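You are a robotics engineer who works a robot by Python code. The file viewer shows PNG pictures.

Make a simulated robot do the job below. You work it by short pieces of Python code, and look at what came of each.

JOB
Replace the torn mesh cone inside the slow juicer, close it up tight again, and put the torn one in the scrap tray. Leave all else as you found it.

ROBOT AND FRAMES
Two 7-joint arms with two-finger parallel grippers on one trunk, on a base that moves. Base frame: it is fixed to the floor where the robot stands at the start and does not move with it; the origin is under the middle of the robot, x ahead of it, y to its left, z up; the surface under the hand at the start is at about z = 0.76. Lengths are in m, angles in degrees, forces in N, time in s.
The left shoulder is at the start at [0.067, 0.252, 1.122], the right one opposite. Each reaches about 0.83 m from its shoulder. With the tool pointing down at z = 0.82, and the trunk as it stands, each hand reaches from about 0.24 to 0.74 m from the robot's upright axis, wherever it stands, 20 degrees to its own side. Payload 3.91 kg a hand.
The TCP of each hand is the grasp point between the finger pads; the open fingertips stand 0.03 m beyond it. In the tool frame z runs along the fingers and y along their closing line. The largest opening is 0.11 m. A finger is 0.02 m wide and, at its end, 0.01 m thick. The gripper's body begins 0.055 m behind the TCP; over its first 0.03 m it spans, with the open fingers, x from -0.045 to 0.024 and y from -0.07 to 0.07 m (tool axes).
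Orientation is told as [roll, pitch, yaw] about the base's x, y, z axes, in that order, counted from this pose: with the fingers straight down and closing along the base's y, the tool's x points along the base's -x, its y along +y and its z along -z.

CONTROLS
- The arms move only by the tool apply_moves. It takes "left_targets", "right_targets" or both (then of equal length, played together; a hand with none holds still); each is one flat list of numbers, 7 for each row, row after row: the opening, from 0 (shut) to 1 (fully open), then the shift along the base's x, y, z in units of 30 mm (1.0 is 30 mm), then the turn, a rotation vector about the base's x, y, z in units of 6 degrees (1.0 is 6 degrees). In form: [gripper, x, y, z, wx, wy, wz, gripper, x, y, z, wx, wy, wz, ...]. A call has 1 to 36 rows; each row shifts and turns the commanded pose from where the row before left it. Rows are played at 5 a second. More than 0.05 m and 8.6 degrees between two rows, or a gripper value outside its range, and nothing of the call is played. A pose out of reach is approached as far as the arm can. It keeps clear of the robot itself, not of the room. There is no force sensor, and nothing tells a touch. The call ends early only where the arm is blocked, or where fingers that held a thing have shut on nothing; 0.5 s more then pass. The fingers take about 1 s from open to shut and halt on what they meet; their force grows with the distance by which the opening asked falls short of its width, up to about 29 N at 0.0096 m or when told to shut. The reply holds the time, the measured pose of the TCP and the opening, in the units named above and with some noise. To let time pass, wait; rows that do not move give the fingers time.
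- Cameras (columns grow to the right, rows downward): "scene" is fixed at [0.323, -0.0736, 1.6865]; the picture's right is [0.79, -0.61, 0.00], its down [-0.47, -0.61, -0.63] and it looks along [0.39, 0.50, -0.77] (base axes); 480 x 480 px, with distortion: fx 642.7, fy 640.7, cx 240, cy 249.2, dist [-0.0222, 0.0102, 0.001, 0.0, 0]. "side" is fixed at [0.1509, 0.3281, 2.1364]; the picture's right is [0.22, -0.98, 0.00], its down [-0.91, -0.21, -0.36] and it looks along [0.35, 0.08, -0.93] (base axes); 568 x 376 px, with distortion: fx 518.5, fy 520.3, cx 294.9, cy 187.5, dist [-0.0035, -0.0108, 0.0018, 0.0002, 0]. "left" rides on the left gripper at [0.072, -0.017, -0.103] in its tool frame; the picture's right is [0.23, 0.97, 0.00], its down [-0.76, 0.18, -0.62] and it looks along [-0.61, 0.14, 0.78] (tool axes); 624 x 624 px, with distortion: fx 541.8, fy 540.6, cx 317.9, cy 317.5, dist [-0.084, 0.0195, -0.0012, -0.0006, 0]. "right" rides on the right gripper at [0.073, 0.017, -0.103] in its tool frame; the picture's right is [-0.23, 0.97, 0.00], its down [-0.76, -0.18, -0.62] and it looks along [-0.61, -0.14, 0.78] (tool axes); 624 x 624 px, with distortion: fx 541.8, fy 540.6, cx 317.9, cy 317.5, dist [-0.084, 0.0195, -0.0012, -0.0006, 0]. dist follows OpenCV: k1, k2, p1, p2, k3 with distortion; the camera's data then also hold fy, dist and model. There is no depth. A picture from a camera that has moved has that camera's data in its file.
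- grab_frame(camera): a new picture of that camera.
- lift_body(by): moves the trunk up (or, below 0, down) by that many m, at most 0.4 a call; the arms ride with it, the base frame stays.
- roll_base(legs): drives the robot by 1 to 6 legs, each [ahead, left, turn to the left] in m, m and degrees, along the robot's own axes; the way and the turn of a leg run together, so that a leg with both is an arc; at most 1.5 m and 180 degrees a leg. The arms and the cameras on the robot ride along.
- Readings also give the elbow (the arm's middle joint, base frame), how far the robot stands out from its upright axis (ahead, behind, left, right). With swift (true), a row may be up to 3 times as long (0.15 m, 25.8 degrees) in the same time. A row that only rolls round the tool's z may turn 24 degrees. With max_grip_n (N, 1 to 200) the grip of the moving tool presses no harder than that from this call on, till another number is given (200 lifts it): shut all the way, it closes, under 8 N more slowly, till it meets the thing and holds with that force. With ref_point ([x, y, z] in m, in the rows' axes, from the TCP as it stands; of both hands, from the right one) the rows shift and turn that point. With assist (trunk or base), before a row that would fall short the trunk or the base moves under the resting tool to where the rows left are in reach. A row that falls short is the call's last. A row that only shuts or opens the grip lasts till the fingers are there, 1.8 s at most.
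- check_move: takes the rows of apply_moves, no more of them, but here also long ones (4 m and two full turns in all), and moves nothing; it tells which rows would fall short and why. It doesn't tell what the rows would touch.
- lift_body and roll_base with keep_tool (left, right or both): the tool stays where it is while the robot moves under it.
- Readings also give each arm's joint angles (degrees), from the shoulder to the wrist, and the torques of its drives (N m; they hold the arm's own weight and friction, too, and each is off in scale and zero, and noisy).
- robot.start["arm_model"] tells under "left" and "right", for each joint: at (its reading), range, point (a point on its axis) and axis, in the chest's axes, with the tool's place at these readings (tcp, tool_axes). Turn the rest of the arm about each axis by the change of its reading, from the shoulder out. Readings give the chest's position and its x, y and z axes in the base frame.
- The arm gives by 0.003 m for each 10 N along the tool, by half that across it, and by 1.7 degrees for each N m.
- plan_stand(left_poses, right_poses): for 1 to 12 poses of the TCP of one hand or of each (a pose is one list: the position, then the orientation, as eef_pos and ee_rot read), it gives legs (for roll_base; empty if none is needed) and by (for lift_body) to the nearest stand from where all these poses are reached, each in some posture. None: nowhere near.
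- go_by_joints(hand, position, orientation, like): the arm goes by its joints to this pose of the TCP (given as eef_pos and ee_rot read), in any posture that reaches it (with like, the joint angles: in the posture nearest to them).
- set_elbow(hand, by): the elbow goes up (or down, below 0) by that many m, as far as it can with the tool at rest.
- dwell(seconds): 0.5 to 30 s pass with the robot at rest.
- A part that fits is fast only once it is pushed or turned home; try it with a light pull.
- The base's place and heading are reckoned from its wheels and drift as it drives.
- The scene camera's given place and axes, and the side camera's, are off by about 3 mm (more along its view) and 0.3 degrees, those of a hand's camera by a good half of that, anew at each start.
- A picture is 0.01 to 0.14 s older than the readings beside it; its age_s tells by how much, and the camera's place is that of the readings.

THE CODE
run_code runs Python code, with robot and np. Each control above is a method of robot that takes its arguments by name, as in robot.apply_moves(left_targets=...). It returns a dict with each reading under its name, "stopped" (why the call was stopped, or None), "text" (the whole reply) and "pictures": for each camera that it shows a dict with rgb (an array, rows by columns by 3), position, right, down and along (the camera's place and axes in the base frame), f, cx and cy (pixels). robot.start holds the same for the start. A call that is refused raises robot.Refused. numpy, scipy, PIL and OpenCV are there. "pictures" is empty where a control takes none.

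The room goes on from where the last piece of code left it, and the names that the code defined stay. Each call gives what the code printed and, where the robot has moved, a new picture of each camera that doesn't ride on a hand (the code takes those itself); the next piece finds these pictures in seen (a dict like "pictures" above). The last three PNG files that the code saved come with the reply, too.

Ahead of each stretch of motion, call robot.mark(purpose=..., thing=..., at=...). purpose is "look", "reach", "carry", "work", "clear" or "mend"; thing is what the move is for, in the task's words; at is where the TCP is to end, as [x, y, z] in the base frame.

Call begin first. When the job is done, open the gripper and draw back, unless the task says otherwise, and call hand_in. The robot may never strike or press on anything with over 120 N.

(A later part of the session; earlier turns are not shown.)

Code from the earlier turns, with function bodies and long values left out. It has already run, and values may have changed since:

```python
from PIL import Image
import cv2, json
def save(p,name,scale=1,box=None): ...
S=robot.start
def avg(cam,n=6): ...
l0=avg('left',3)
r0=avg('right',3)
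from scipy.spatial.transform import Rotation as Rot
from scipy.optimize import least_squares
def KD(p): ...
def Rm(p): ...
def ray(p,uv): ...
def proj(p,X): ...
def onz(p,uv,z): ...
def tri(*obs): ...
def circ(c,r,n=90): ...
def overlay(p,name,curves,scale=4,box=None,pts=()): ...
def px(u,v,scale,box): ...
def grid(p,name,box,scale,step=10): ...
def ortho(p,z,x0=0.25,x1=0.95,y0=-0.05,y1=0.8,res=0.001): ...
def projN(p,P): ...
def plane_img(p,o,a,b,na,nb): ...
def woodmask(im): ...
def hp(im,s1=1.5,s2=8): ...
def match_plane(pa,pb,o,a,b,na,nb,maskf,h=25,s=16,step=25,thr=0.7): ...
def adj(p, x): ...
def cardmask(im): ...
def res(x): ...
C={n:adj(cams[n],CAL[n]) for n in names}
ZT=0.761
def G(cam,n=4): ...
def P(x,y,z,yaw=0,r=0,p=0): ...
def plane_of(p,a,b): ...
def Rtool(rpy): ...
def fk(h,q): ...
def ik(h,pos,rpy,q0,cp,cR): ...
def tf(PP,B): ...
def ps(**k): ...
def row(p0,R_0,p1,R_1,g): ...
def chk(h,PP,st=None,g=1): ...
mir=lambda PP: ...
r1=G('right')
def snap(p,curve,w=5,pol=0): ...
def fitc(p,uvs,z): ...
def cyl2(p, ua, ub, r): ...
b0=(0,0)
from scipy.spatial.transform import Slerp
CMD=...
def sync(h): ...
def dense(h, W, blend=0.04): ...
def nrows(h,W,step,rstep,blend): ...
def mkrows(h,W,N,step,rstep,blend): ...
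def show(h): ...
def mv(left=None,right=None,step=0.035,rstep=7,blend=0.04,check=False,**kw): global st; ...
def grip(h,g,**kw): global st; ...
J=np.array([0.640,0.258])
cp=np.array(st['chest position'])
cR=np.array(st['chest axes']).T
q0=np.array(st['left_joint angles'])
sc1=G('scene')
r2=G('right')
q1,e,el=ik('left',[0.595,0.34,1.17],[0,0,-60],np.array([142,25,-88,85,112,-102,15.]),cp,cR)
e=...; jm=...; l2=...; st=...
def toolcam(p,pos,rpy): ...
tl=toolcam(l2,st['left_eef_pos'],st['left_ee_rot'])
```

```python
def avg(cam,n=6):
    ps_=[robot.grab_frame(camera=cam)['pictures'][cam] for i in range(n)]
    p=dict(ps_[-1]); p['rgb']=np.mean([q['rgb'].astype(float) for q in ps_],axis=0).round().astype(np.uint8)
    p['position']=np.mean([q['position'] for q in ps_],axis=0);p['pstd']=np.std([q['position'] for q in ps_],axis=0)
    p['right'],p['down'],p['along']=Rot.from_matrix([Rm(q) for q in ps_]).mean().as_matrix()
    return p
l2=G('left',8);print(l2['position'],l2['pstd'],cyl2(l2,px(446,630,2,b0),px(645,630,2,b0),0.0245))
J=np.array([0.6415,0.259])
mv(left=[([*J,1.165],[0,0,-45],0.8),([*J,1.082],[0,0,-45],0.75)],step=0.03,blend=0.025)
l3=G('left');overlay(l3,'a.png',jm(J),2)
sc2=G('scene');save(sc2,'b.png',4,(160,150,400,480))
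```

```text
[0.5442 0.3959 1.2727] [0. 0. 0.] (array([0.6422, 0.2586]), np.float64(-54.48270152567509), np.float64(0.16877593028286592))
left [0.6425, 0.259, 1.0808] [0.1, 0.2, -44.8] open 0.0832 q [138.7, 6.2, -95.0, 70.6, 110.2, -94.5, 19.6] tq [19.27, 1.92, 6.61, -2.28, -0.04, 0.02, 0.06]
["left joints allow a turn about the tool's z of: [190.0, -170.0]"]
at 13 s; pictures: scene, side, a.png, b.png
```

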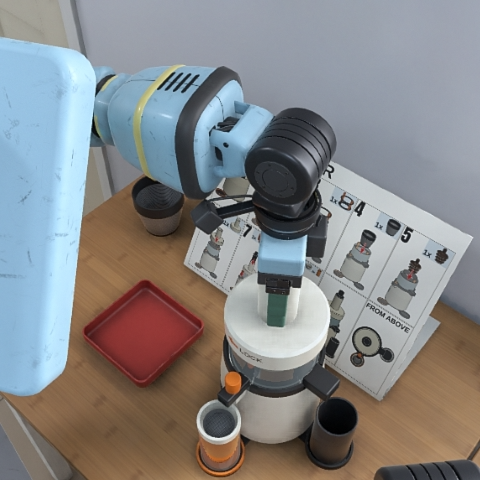

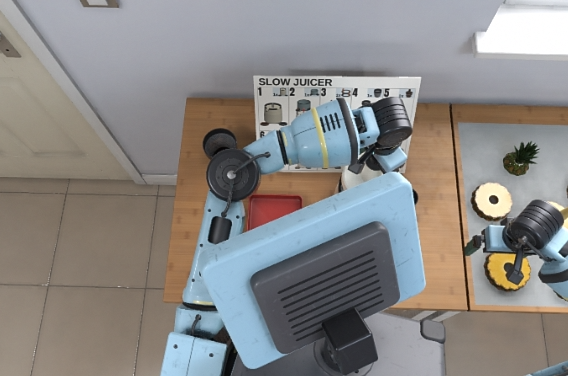

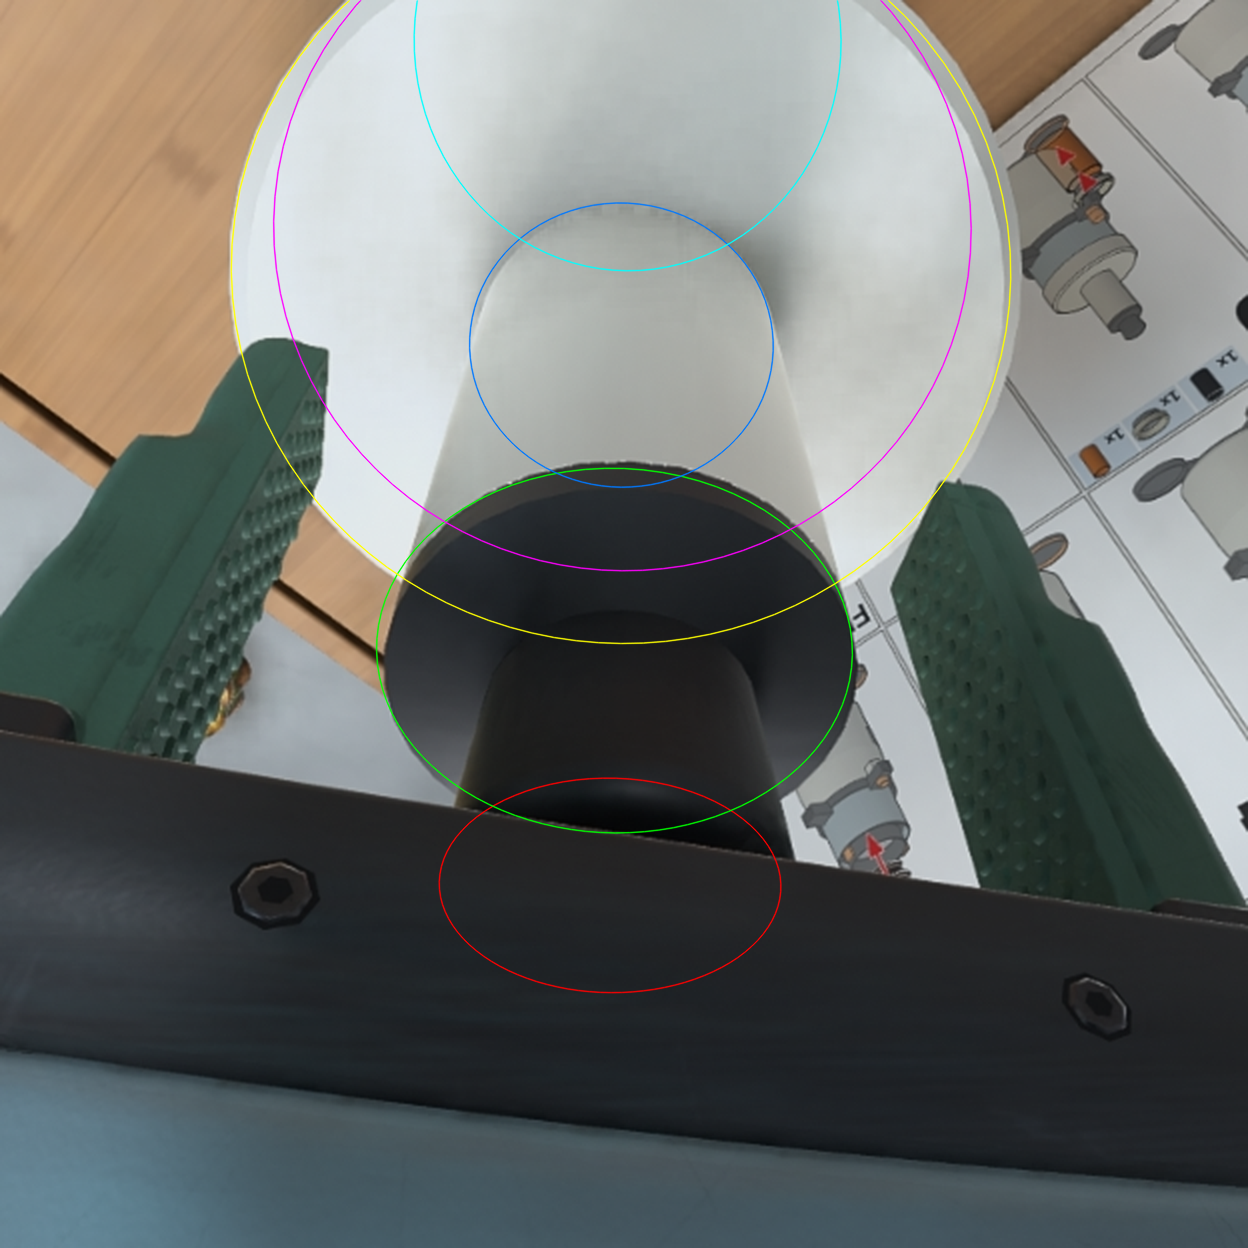

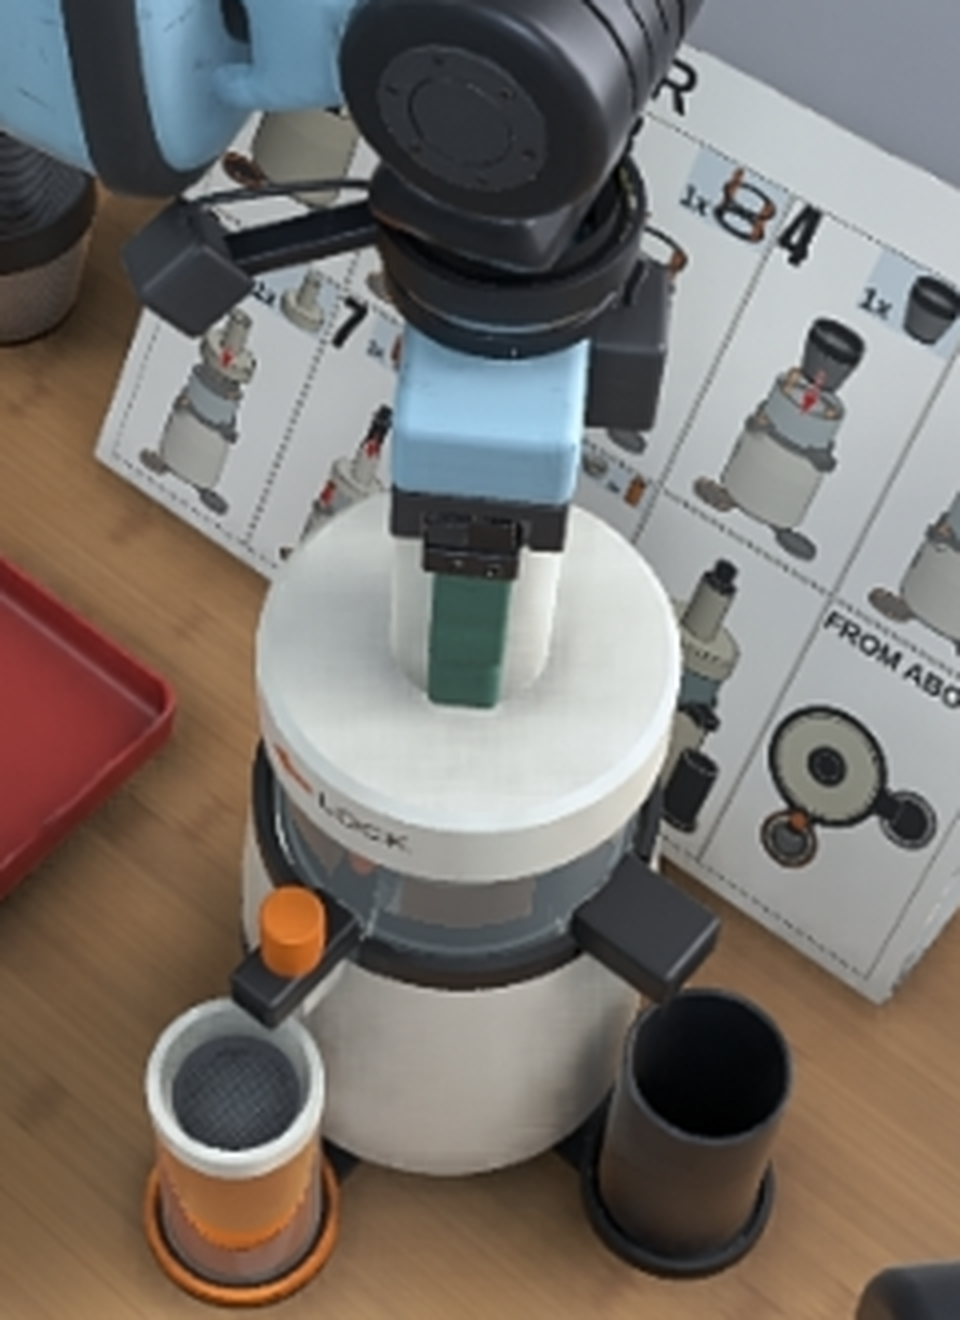

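```python
Js=np.array([0.640,0.2535])
def unwrap(p,c=Js,r=0.066,z0=0.965,z1=1.03,a0=140,a1=320,da=0.2,dz=0.00025):
    A,Z=np.meshgrid(np.radians(np.arange(a0,a1,da)),np.arange(z1,z0,-dz))
    uv=projN(p,np.c_[c[0]+r*np.cos(A.ravel()),c[1]+r*np.sin(A.ravel()),Z.ravel()]).astype(np.float32)
    return cv2.remap(p['rgb'],uv[:,0].reshape(A.shape),uv[:,1].reshape(A.shape),cv2.INTER_CUBIC)
U0=unwrap(sc1)
def lidang(p):
    a=hp(U0,2,14);b=hp(unwrap(p),2,14);t=a[95:165,165:370]
    r=cv2.matchTemplate(b,t,cv2.TM_CCOEFF_NORMED);_,m,_,(x,y)=cv2.minMaxLoc(r);return round((x-165)*0.2,1),round((95-y)*0.25,2),round(m,2)
def shift(pa,pb,box):
    x0,y0,x1,y1=box;f=lambda p:cv2.resize(p['rgb'].astype(np.float32),None,fx=4,fy=4,interpolation=cv2.INTER_CUBIC)
    A,B=f(pa),f(pb);s=24
    r=cv2.matchTemplate(B[4*y0-s:4*y1+s,4*x0-s:4*x1+s],A[4*y0:4*y1,4*x0:4*x1],cv2.TM_CCOEFF_NORMED);_,m,_,(x,y)=cv2.minMaxLoc(r);return (x-s)/4,(y-s)/4,round(m,2)
def still(p): print('lid',lidang(p),'plug',shift(sc1,p,(217,370,246,406)),'spout',shift(sc1,p,(305,368,342,400)),'cup',shift(sc1,p,(194,400,246,470)),'pulp',shift(sc1,p,(305,400,360,470)))
robot.mark(purpose='work',thing='slow juicer lid',at=[*map(float,J),1.082])
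grip('left',0)
mv(left=[([*J,1.082],[0,0,-25],0)],rstep=4)
sc3=G('scene');still(sc3);save(sc3,'b.png',4,(160,150,400,480))
Image.fromarray(np.vstack([U0,unwrap(sc3)])).save('a.png')
```

```text
left [0.642, 0.2576, 1.0837] [0.1, 0.2, -44.8] open 0.0497 q [138.7, 6.3, -94.9, 70.9, 110.3, -94.4, 19.8] tq [19.61, 1.62, 5.97, -1.82, -0.13, 0.1, 0.0]
left [0.6411, 0.2595, 1.0834] [0.0, 0.1, -25.7] open 0.0497 q [139.2, 6.4, -95.6, 71.2, 111.0, -94.0, 39.0] tq [19.77, 2.94, 5.35, -3.25, -0.39, -0.21, 0.34]
["left joints allow a turn about the tool's z of: [210.0, -150.0]"]
lid (18.8, -0.5, 0.87) plug (2.25, 2.75, 0.92) spout (1.25, -1.5, 0.86) cup (0.0, 0.0, 0.97) pulp (0.0, 0.0, 1.0)
at 16 s; pictures: scene, side, b.png, a.png
```

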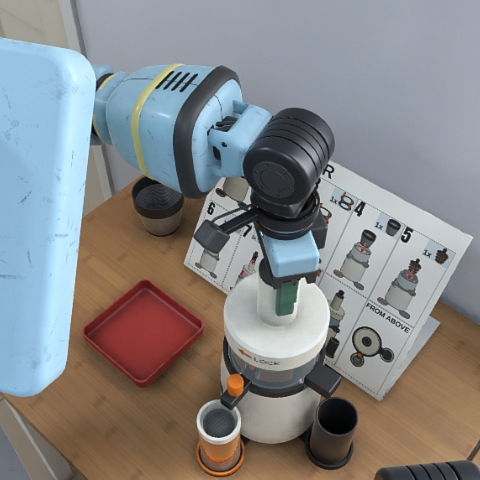

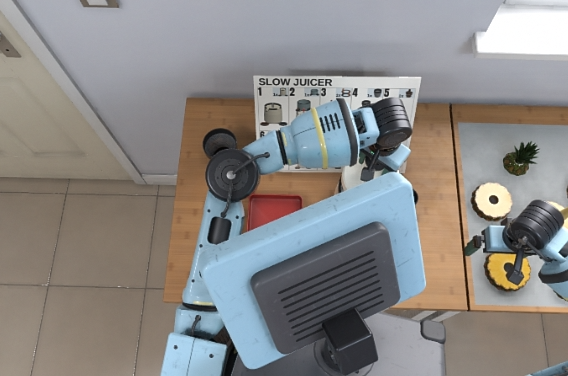

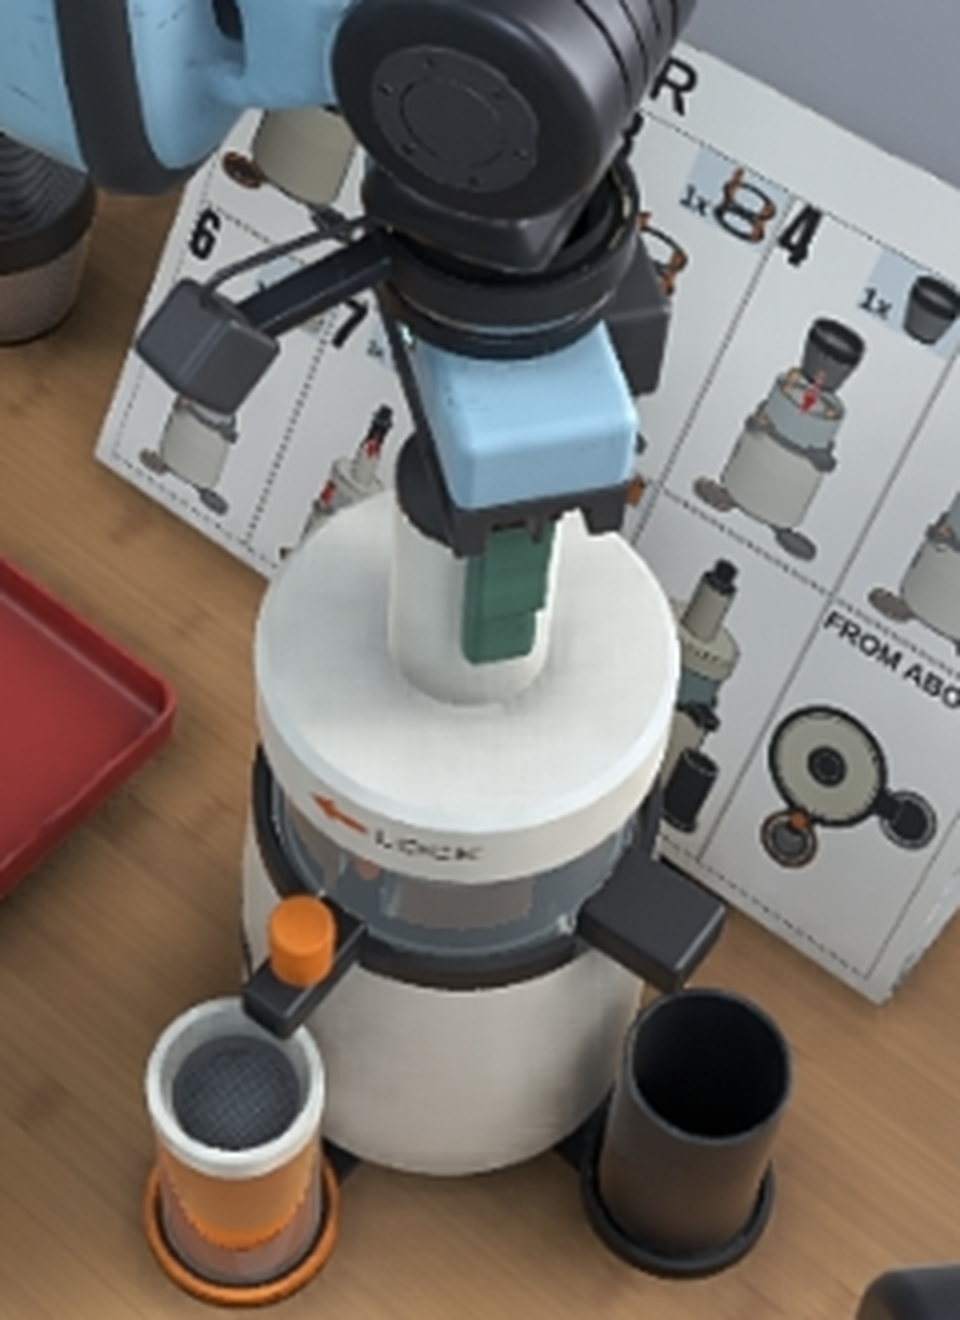

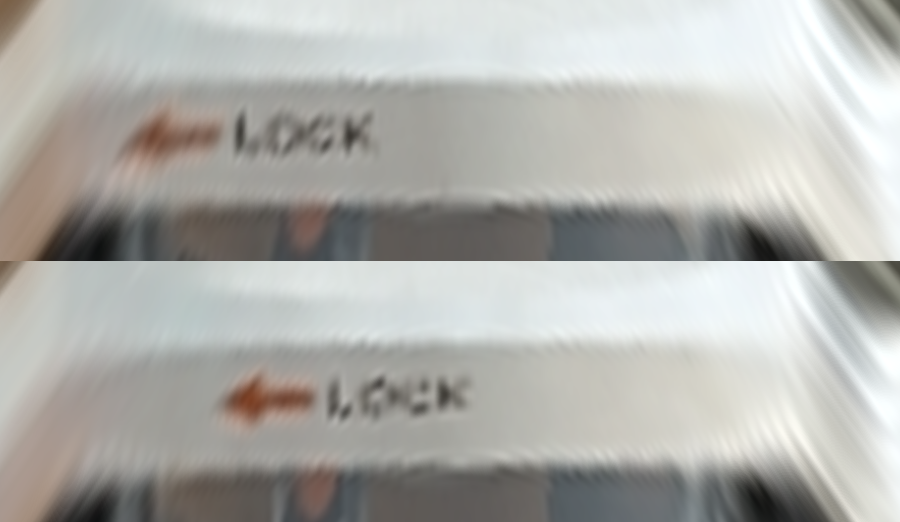

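```python
mv(left=[([*J,1.0825],[0,0,-13],0)],rstep=4)
sc3=G('scene');still(sc3)
Image.fromarray(np.vstack([U0,unwrap(sc3)])).save('a.png')
```

```text
left [0.6415, 0.2593, 1.0839] [0.0, 0.2, -12.8] open 0.0497 q [140.9, 6.0, -97.9, 70.6, 113.3, -92.8, 50.9] tq [19.9, 2.3, 5.71, -3.66, -0.72, 0.15, 0.17]
["left joints allow a turn about the tool's z of: [220.0, -140.0]"]
lid (31.6, 0.75, 0.83) plug (2.25, 2.5, 0.92) spout (1.0, -1.5, 0.86) cup (0.0, 0.0, 0.97) pulp (0.0, 0.0, 1.0)
at 17 s; pictures: scene, side, a.png
```

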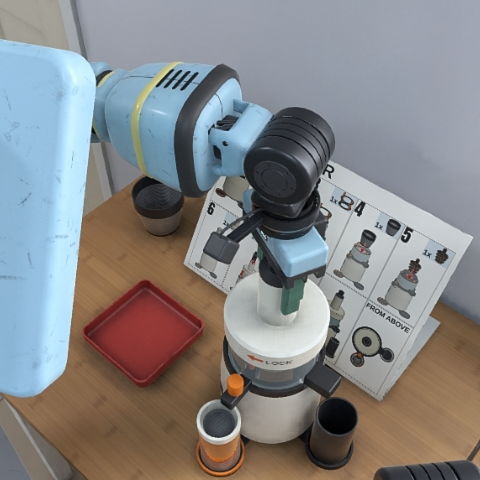

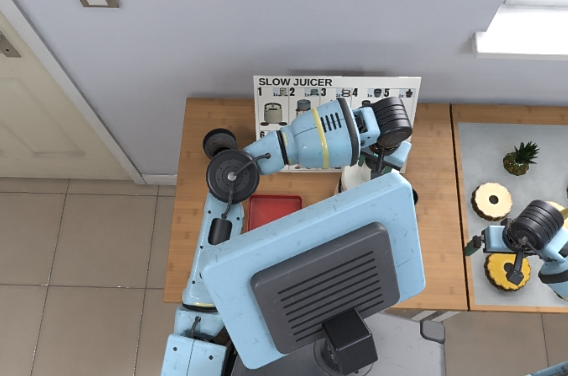

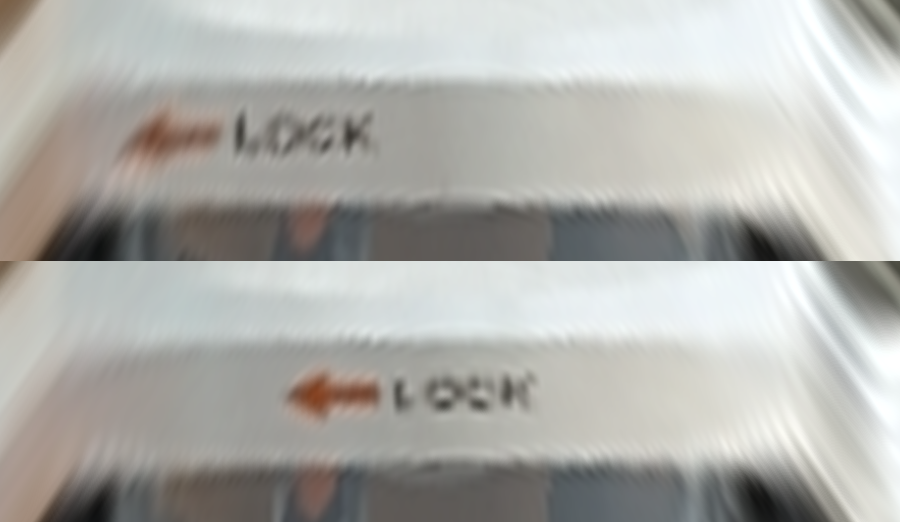

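```python
mv(left=[([*J,1.083],[0,0,-8],0),([*J,1.088],[0,0,-7],0)],rstep=3,step=0.003,blend=0)
sc3=G('scene');still(sc3)
Image.fromarray(np.vstack([U0,unwrap(sc3)])).save('a.png');save(sc3,'b.png',4,(160,150,400,480))
```

```text
left [0.6418, 0.2575, 1.085] [0.1, 0.3, -7.0] open 0.0497 q [141.2, 5.8, -98.1, 70.2, 113.6, -93.0, 56.3] tq [23.63, 2.53, 8.52, -3.99, -0.19, 0.09, 0.0]
["left joints allow a turn about the tool's z of: [230.0, -140.0]"]
lid (38.4, 4.5, 0.8) plug (1.5, 0.25, 0.94) spout (0.75, -2.0, 0.85) cup (0.0, 0.0, 0.98) pulp (0.0, 0.0, 1.0)
at 18 s; pictures: scene, side, a.png, b.png
```

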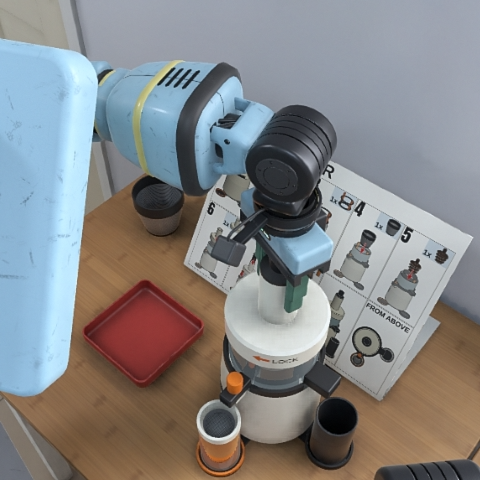

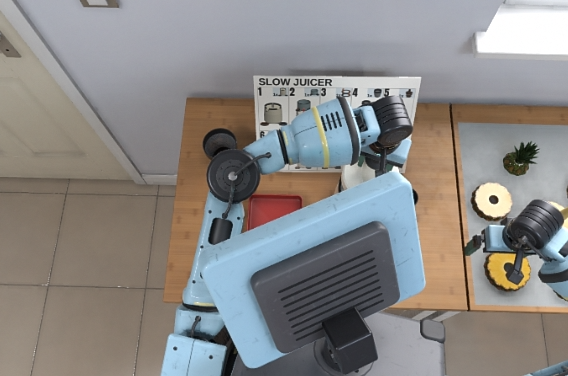

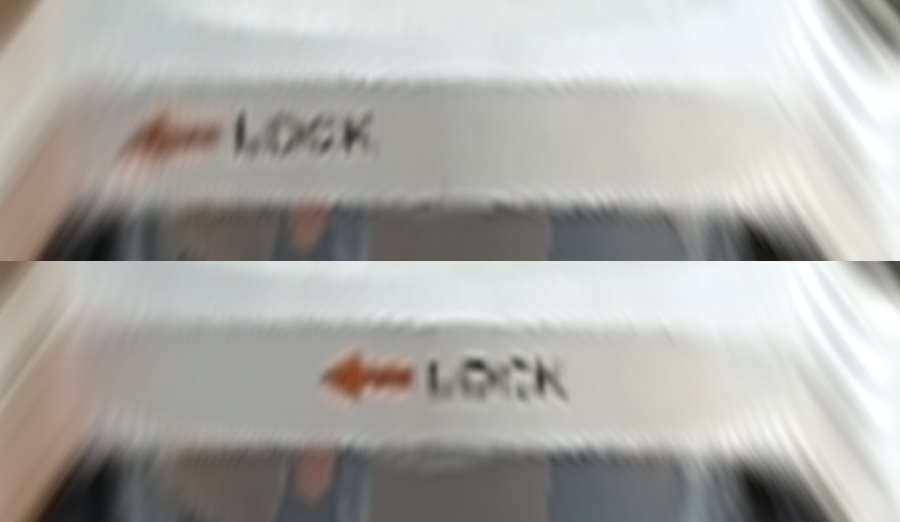

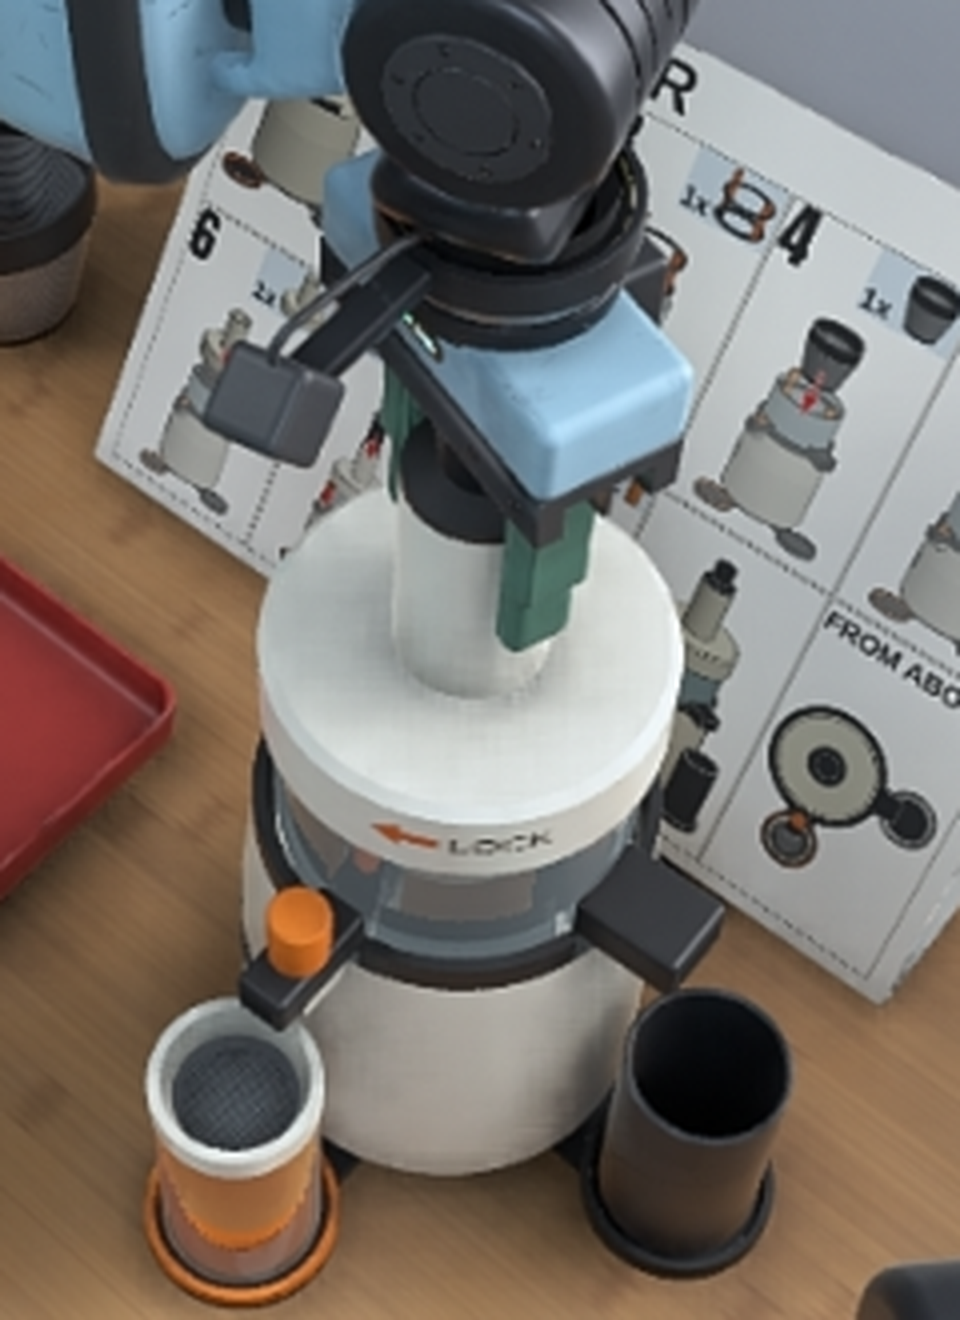

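```python
def bowlpose(p):
    a=shift(sc1,p,(224,372,242,396));b=shift(sc1,p,(312,370,342,400))
    pts=np.array([[0.5577,0.2387,0.945],[0.660,0.158,0.925]])
    def f(x):
        R=Rot.from_euler('z',x[0],degrees=True).as_matrix();c=np.r_[Js,0]
        return ((projN(p,(pts-c)@R.T+c+[0,0,x[1]/1000])-projN(p,pts))-np.array([a[:2],b[:2]])).ravel()
    s=least_squares(f,[0,0]);return 'bowl turn,dz',s.x.round(1),s.fun.round(2)
print(bowlpose(sc3))
mv(left=[([*J,1.087],[0,0,20],0)],rstep=6)
sc3=G('scene');still(sc3);print(bowlpose(sc3))
Image.fromarray(np.vstack([U0,unwrap(sc3)])).save('a.png');save(sc3,'b.png',4,(160,150,400,480))
```

```text
('bowl turn,dz', array([1.6, 1.8]), array([-0.43,  0.14,  0.31, -0.06]))
left [0.6408, 0.2585, 1.084] [0.0, 0.3, 19.8] open 0.0497 q [142.7, 5.8, -100.6, 70.6, 115.9, -91.1, 82.7] tq [22.85, 3.43, 7.31, -3.83, -0.33, 0.23, 0.0]
["left joints allow a turn about the tool's z of: [260.0, -110.0]"]
lid (65.4, 2.75, 0.76) plug (2.25, 2.25, 0.92) spout (1.25, -1.75, 0.85) cup (0.0, 0.0, 0.97) pulp (0.0, 0.0, 1.0)
('bowl turn,dz', array([ 2.4, -1.3]), array([-0.41,  0.11,  0.4 , -0.01]))
at 20 s; pictures: scene, side, a.png, b.png
```

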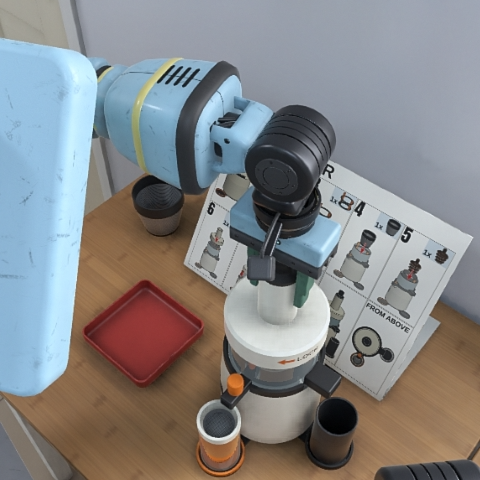

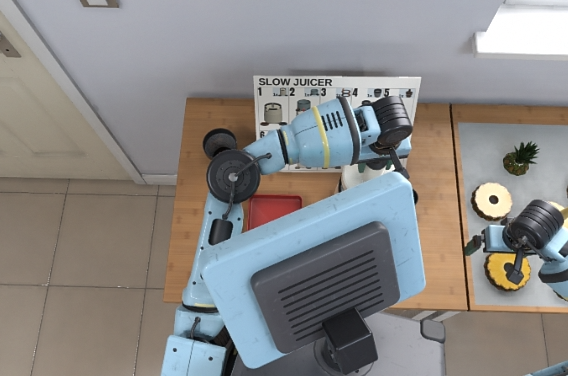

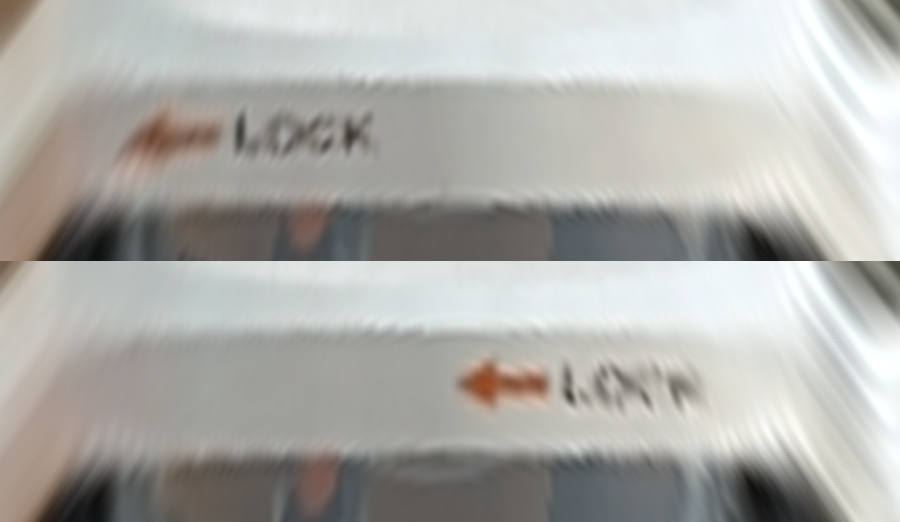

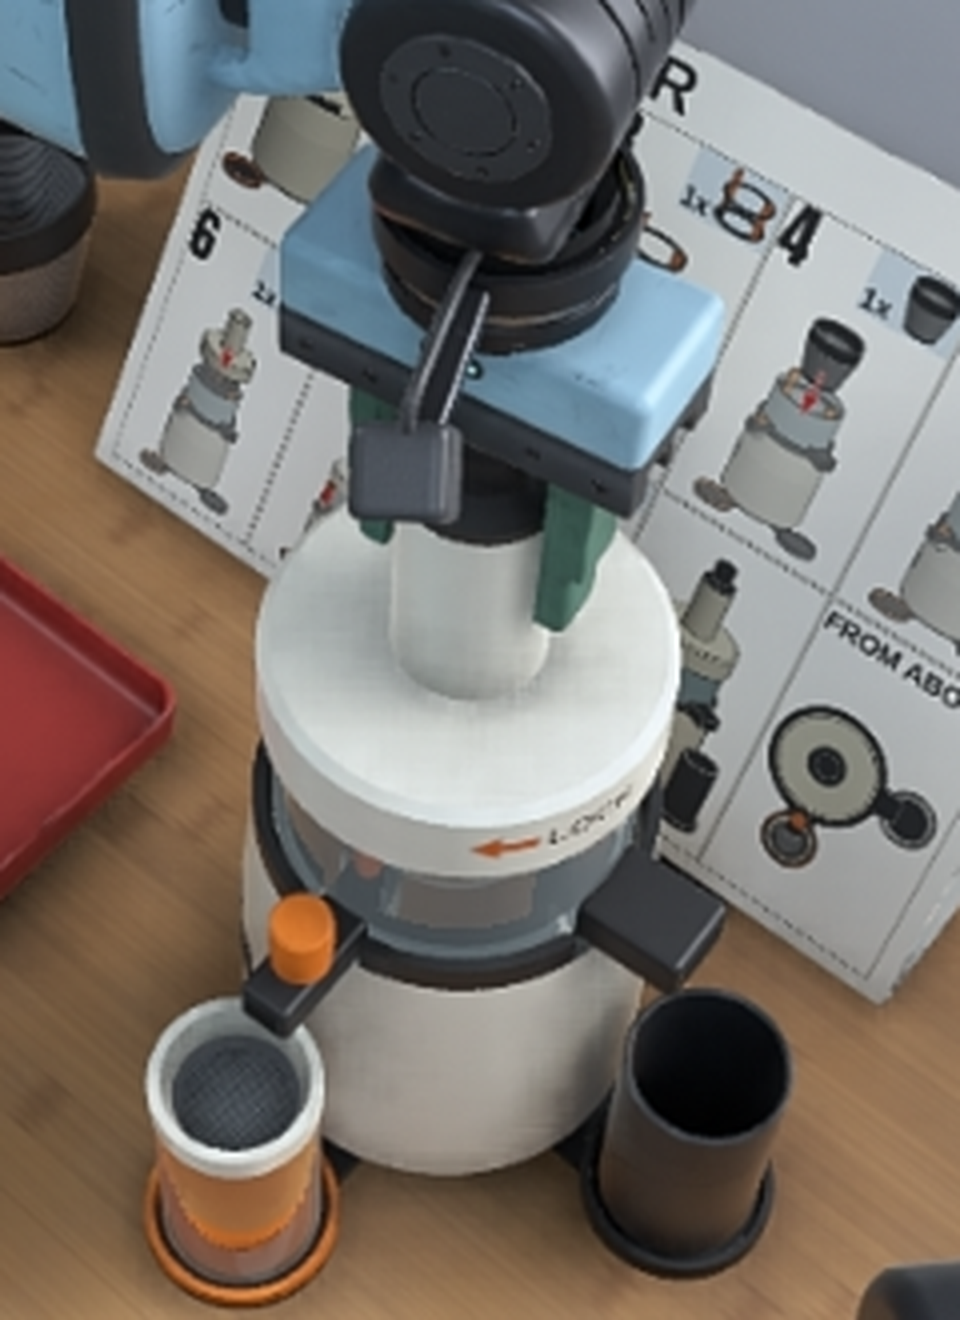

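```python
mv(left=[([*J,1.091],[0,0,62],0)],rstep=7)
sc3=G('scene');still(sc3);print(bowlpose(sc3))
Image.fromarray(np.vstack([U0,unwrap(sc3)])).save('a.png');save(sc3,'b.png',4,(160,150,400,480))
```

```text
left [0.6419, 0.2597, 1.0907] [0.0, 0.0, 61.8] open 0.0497 q [146.6, 5.1, -106.1, 70.6, 121.0, -88.0, 122.8] tq [19.93, 1.89, 6.2, -4.06, -0.02, -0.11, 0.11]
["left joints allow a turn about the tool's z of: [300.0, -70.0]"]
lid (22.4, -10.5, 0.49) plug (1.5, 1.75, 0.94) spout (0.5, -1.75, 0.86) cup (0.0, 0.0, 0.98) pulp (0.0, 0.0, 1.0)
('bowl turn,dz', array([ 1.8, -0.8]), array([ 0.03, -0.23,  0.74,  0.43]))
at 22 s; pictures: scene, side, a.png, b.png
```

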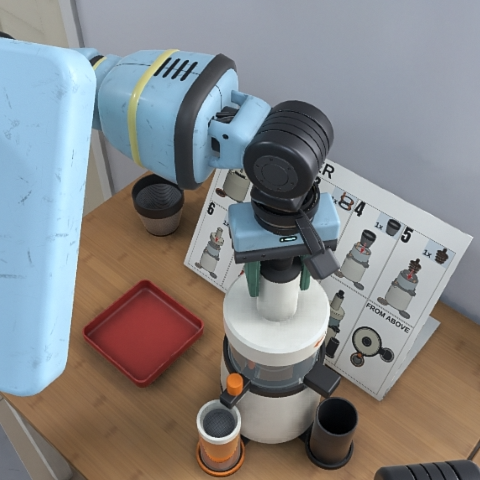

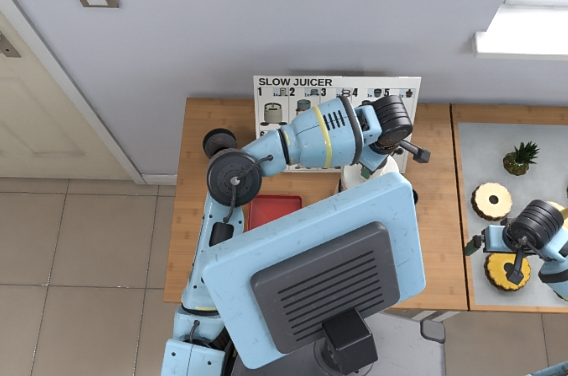

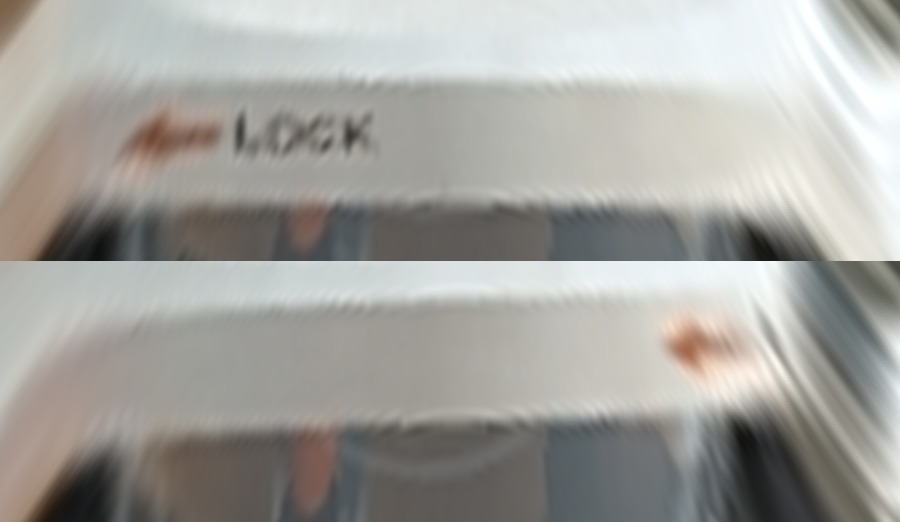

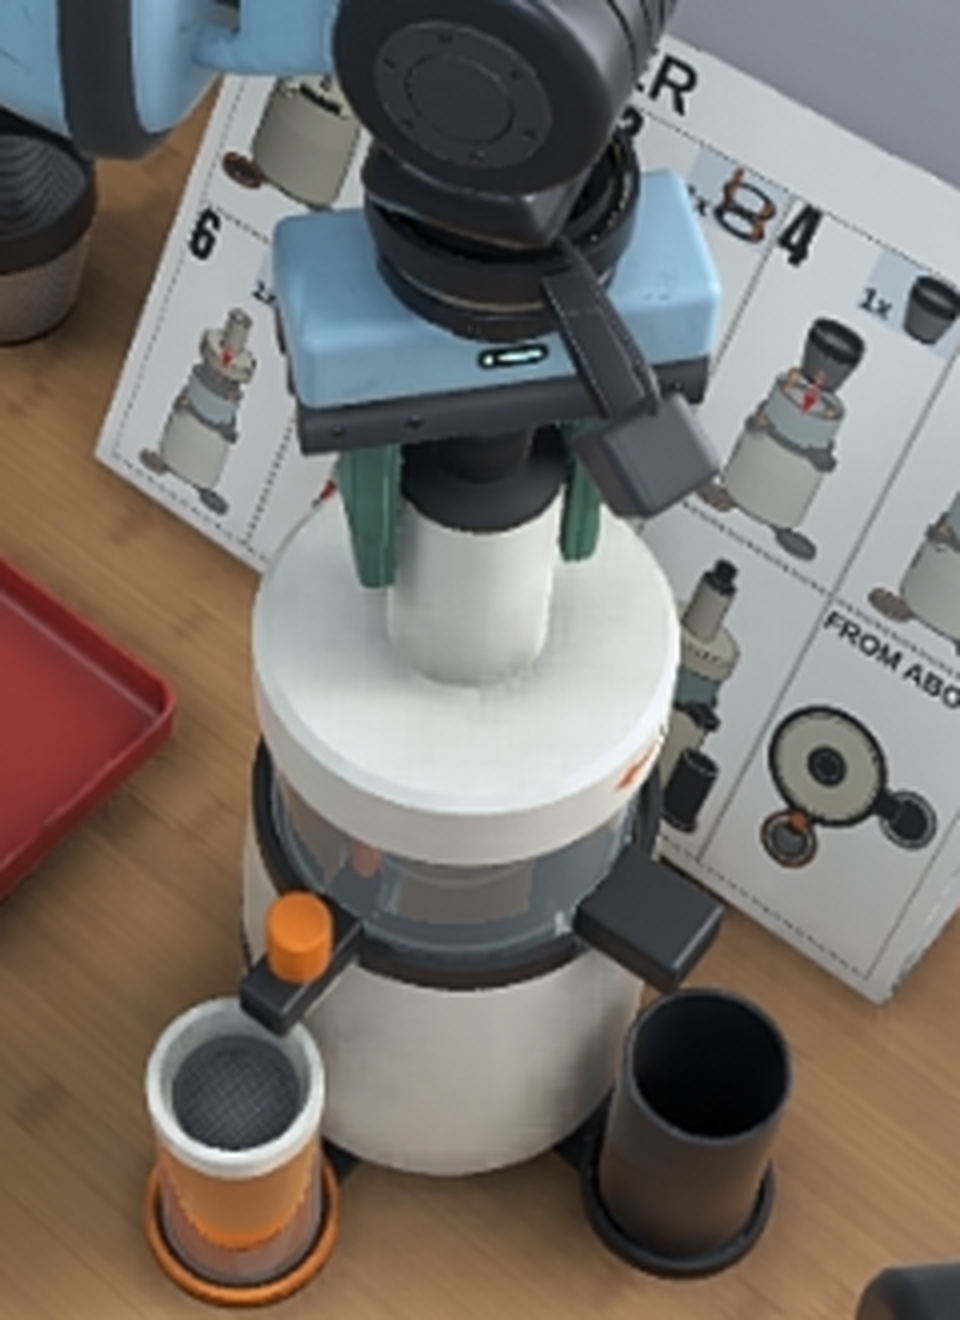

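```python
LIDP=np.array([0.50,0.645])
robot.mark(purpose='carry',thing='slow juicer lid',at=[*map(float,LIDP),0.862])
mv(left=[([*J,1.100],[0,0,62],0)],step=0.005)
sc3=G('scene',1);bp=bowlpose(sc3);print(bp)
if bp[1][1]<1.0:
    mv(left=[([*J,1.150],[0,0,62],0)],step=0.02)
sc3=G('scene');still(sc3);print(bowlpose(sc3))
save(sc3,'b.png',4,(160,120,400,450));l4=G('left');save(l4,'a.png',1.5)
```

```text
left [0.6429, 0.261, 1.1017] [0.0, 0.0, 61.8] open 0.0497 q [147.1, 4.8, -105.5, 69.3, 121.4, -89.4, 122.2] tq [20.13, 2.02, 6.67, -4.01, -0.05, 0.06, -0.03]
["left joints allow a turn about the tool's z of: [300.0, -70.0]"]
('bowl turn,dz', array([ 1.8, -0.8]), array([ 0.03, -0.23,  0.74,  0.43]))
left [0.6418, 0.2594, 1.1501] [0.0, -0.1, 61.8] open 0.0497 q [149.9, 3.1, -102.5, 63.0, 122.8, -95.7, 120.0] tq [18.77, 2.05, 6.01, -3.82, -0.03, 0.02, 0.04]
["left joints allow a turn about the tool's z of: [290.0, -70.0]"]
lid (28.4, 12.5, 0.51) plug (1.5, 1.75, 0.93) spout (0.5, -1.75, 0.86) cup (0.0, 0.0, 0.98) pulp (0.0, 0.0, 1.0)
('bowl turn,dz', array([ 1.8, -0.5]), array([-0.23, -0.11,  0.77,  0.31]))
at 24 s; pictures: scene, side, b.png, a.png
```

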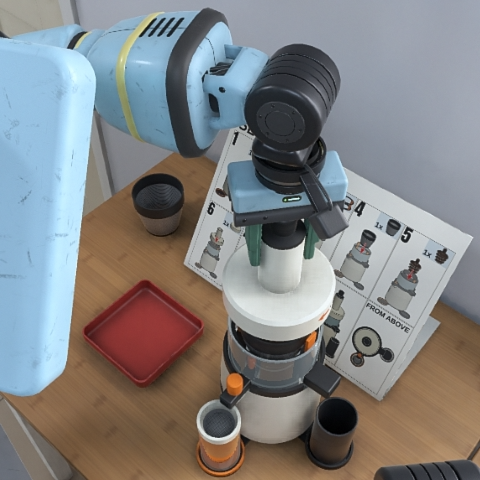

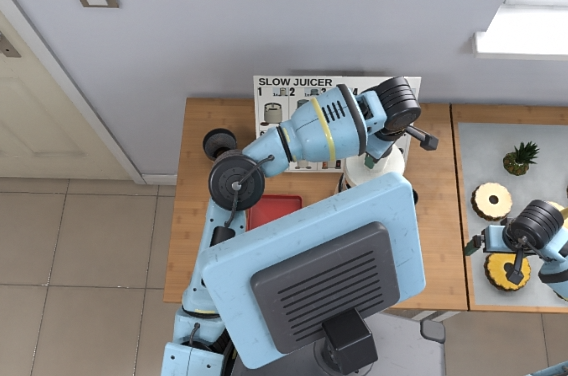

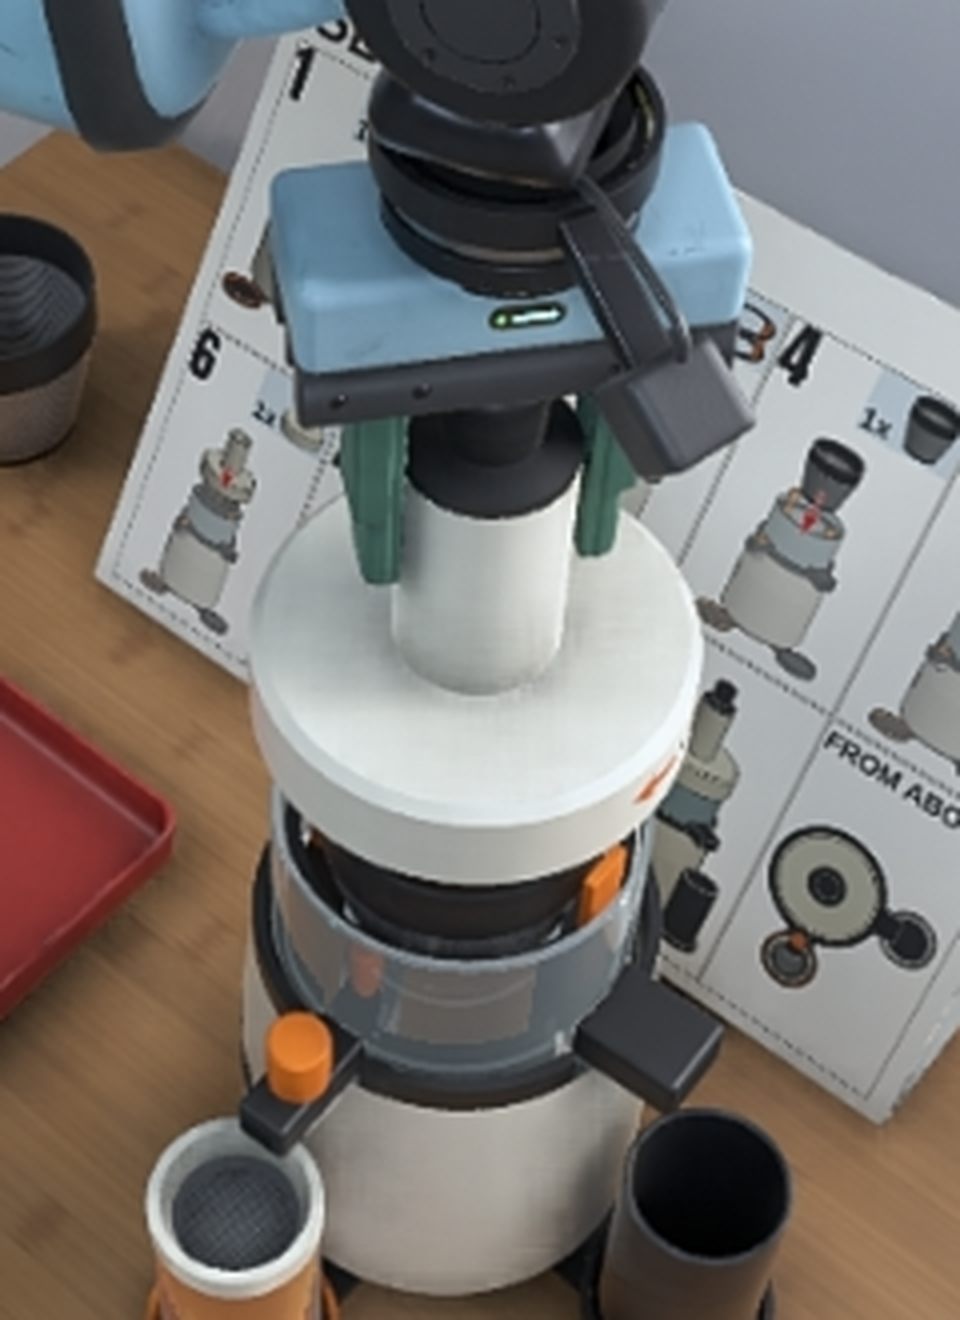

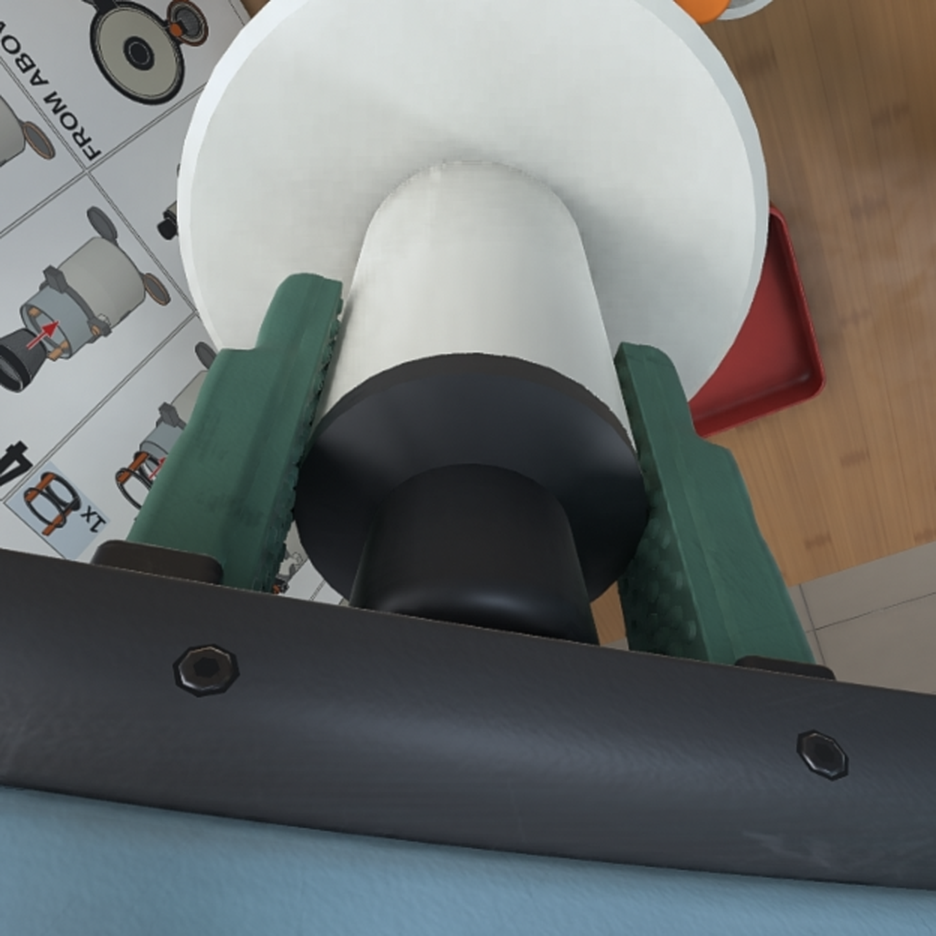

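```python
LIDP=np.array([0.432,0.325])
robot.mark(purpose='carry',thing='slow juicer lid',at=[*map(float,LIDP),0.864])
W=[([*J,1.165],[0,0,62],0),([0.52,0.30,1.155],[0,0,62],0),([0.44,0.325,1.09],[0,0,62],0),([*LIDP,0.97],[0,0,62],0),([*LIDP,0.872],[0,0,62],0)]
if mv(left=W,step=0.03,blend=0.04):
    sc4=G('scene');save(sc4,'b.png',6,(200,280,360,440))
    Ls=LIDP-[0.0015,0.0055];zz=st['left_eef_pos'][2]-1.082
    overlay(sc4,'a.png',[circ([*Ls,1.011+zz],0.066),circ([*Ls,0.979+zz],0.066),circ([*Js,1.0],0.047),circ([*Js,0.98],0.061)],4,(40,250,360,480))
```

```text
left [0.4311, 0.3272, 0.871] [-0.1, 0.0, 61.8] open 0.0497 q [134.0, 18.9, -116.7, 130.0, 87.9, -64.1, 170.0] tq [15.01, 0.77, 6.41, 0.34, -0.05, -0.02, 0.07]
["left joints allow a turn about the tool's z of: [340.0, 0.0]"]
at 28 s; pictures: scene, side, b.png, a.png
```

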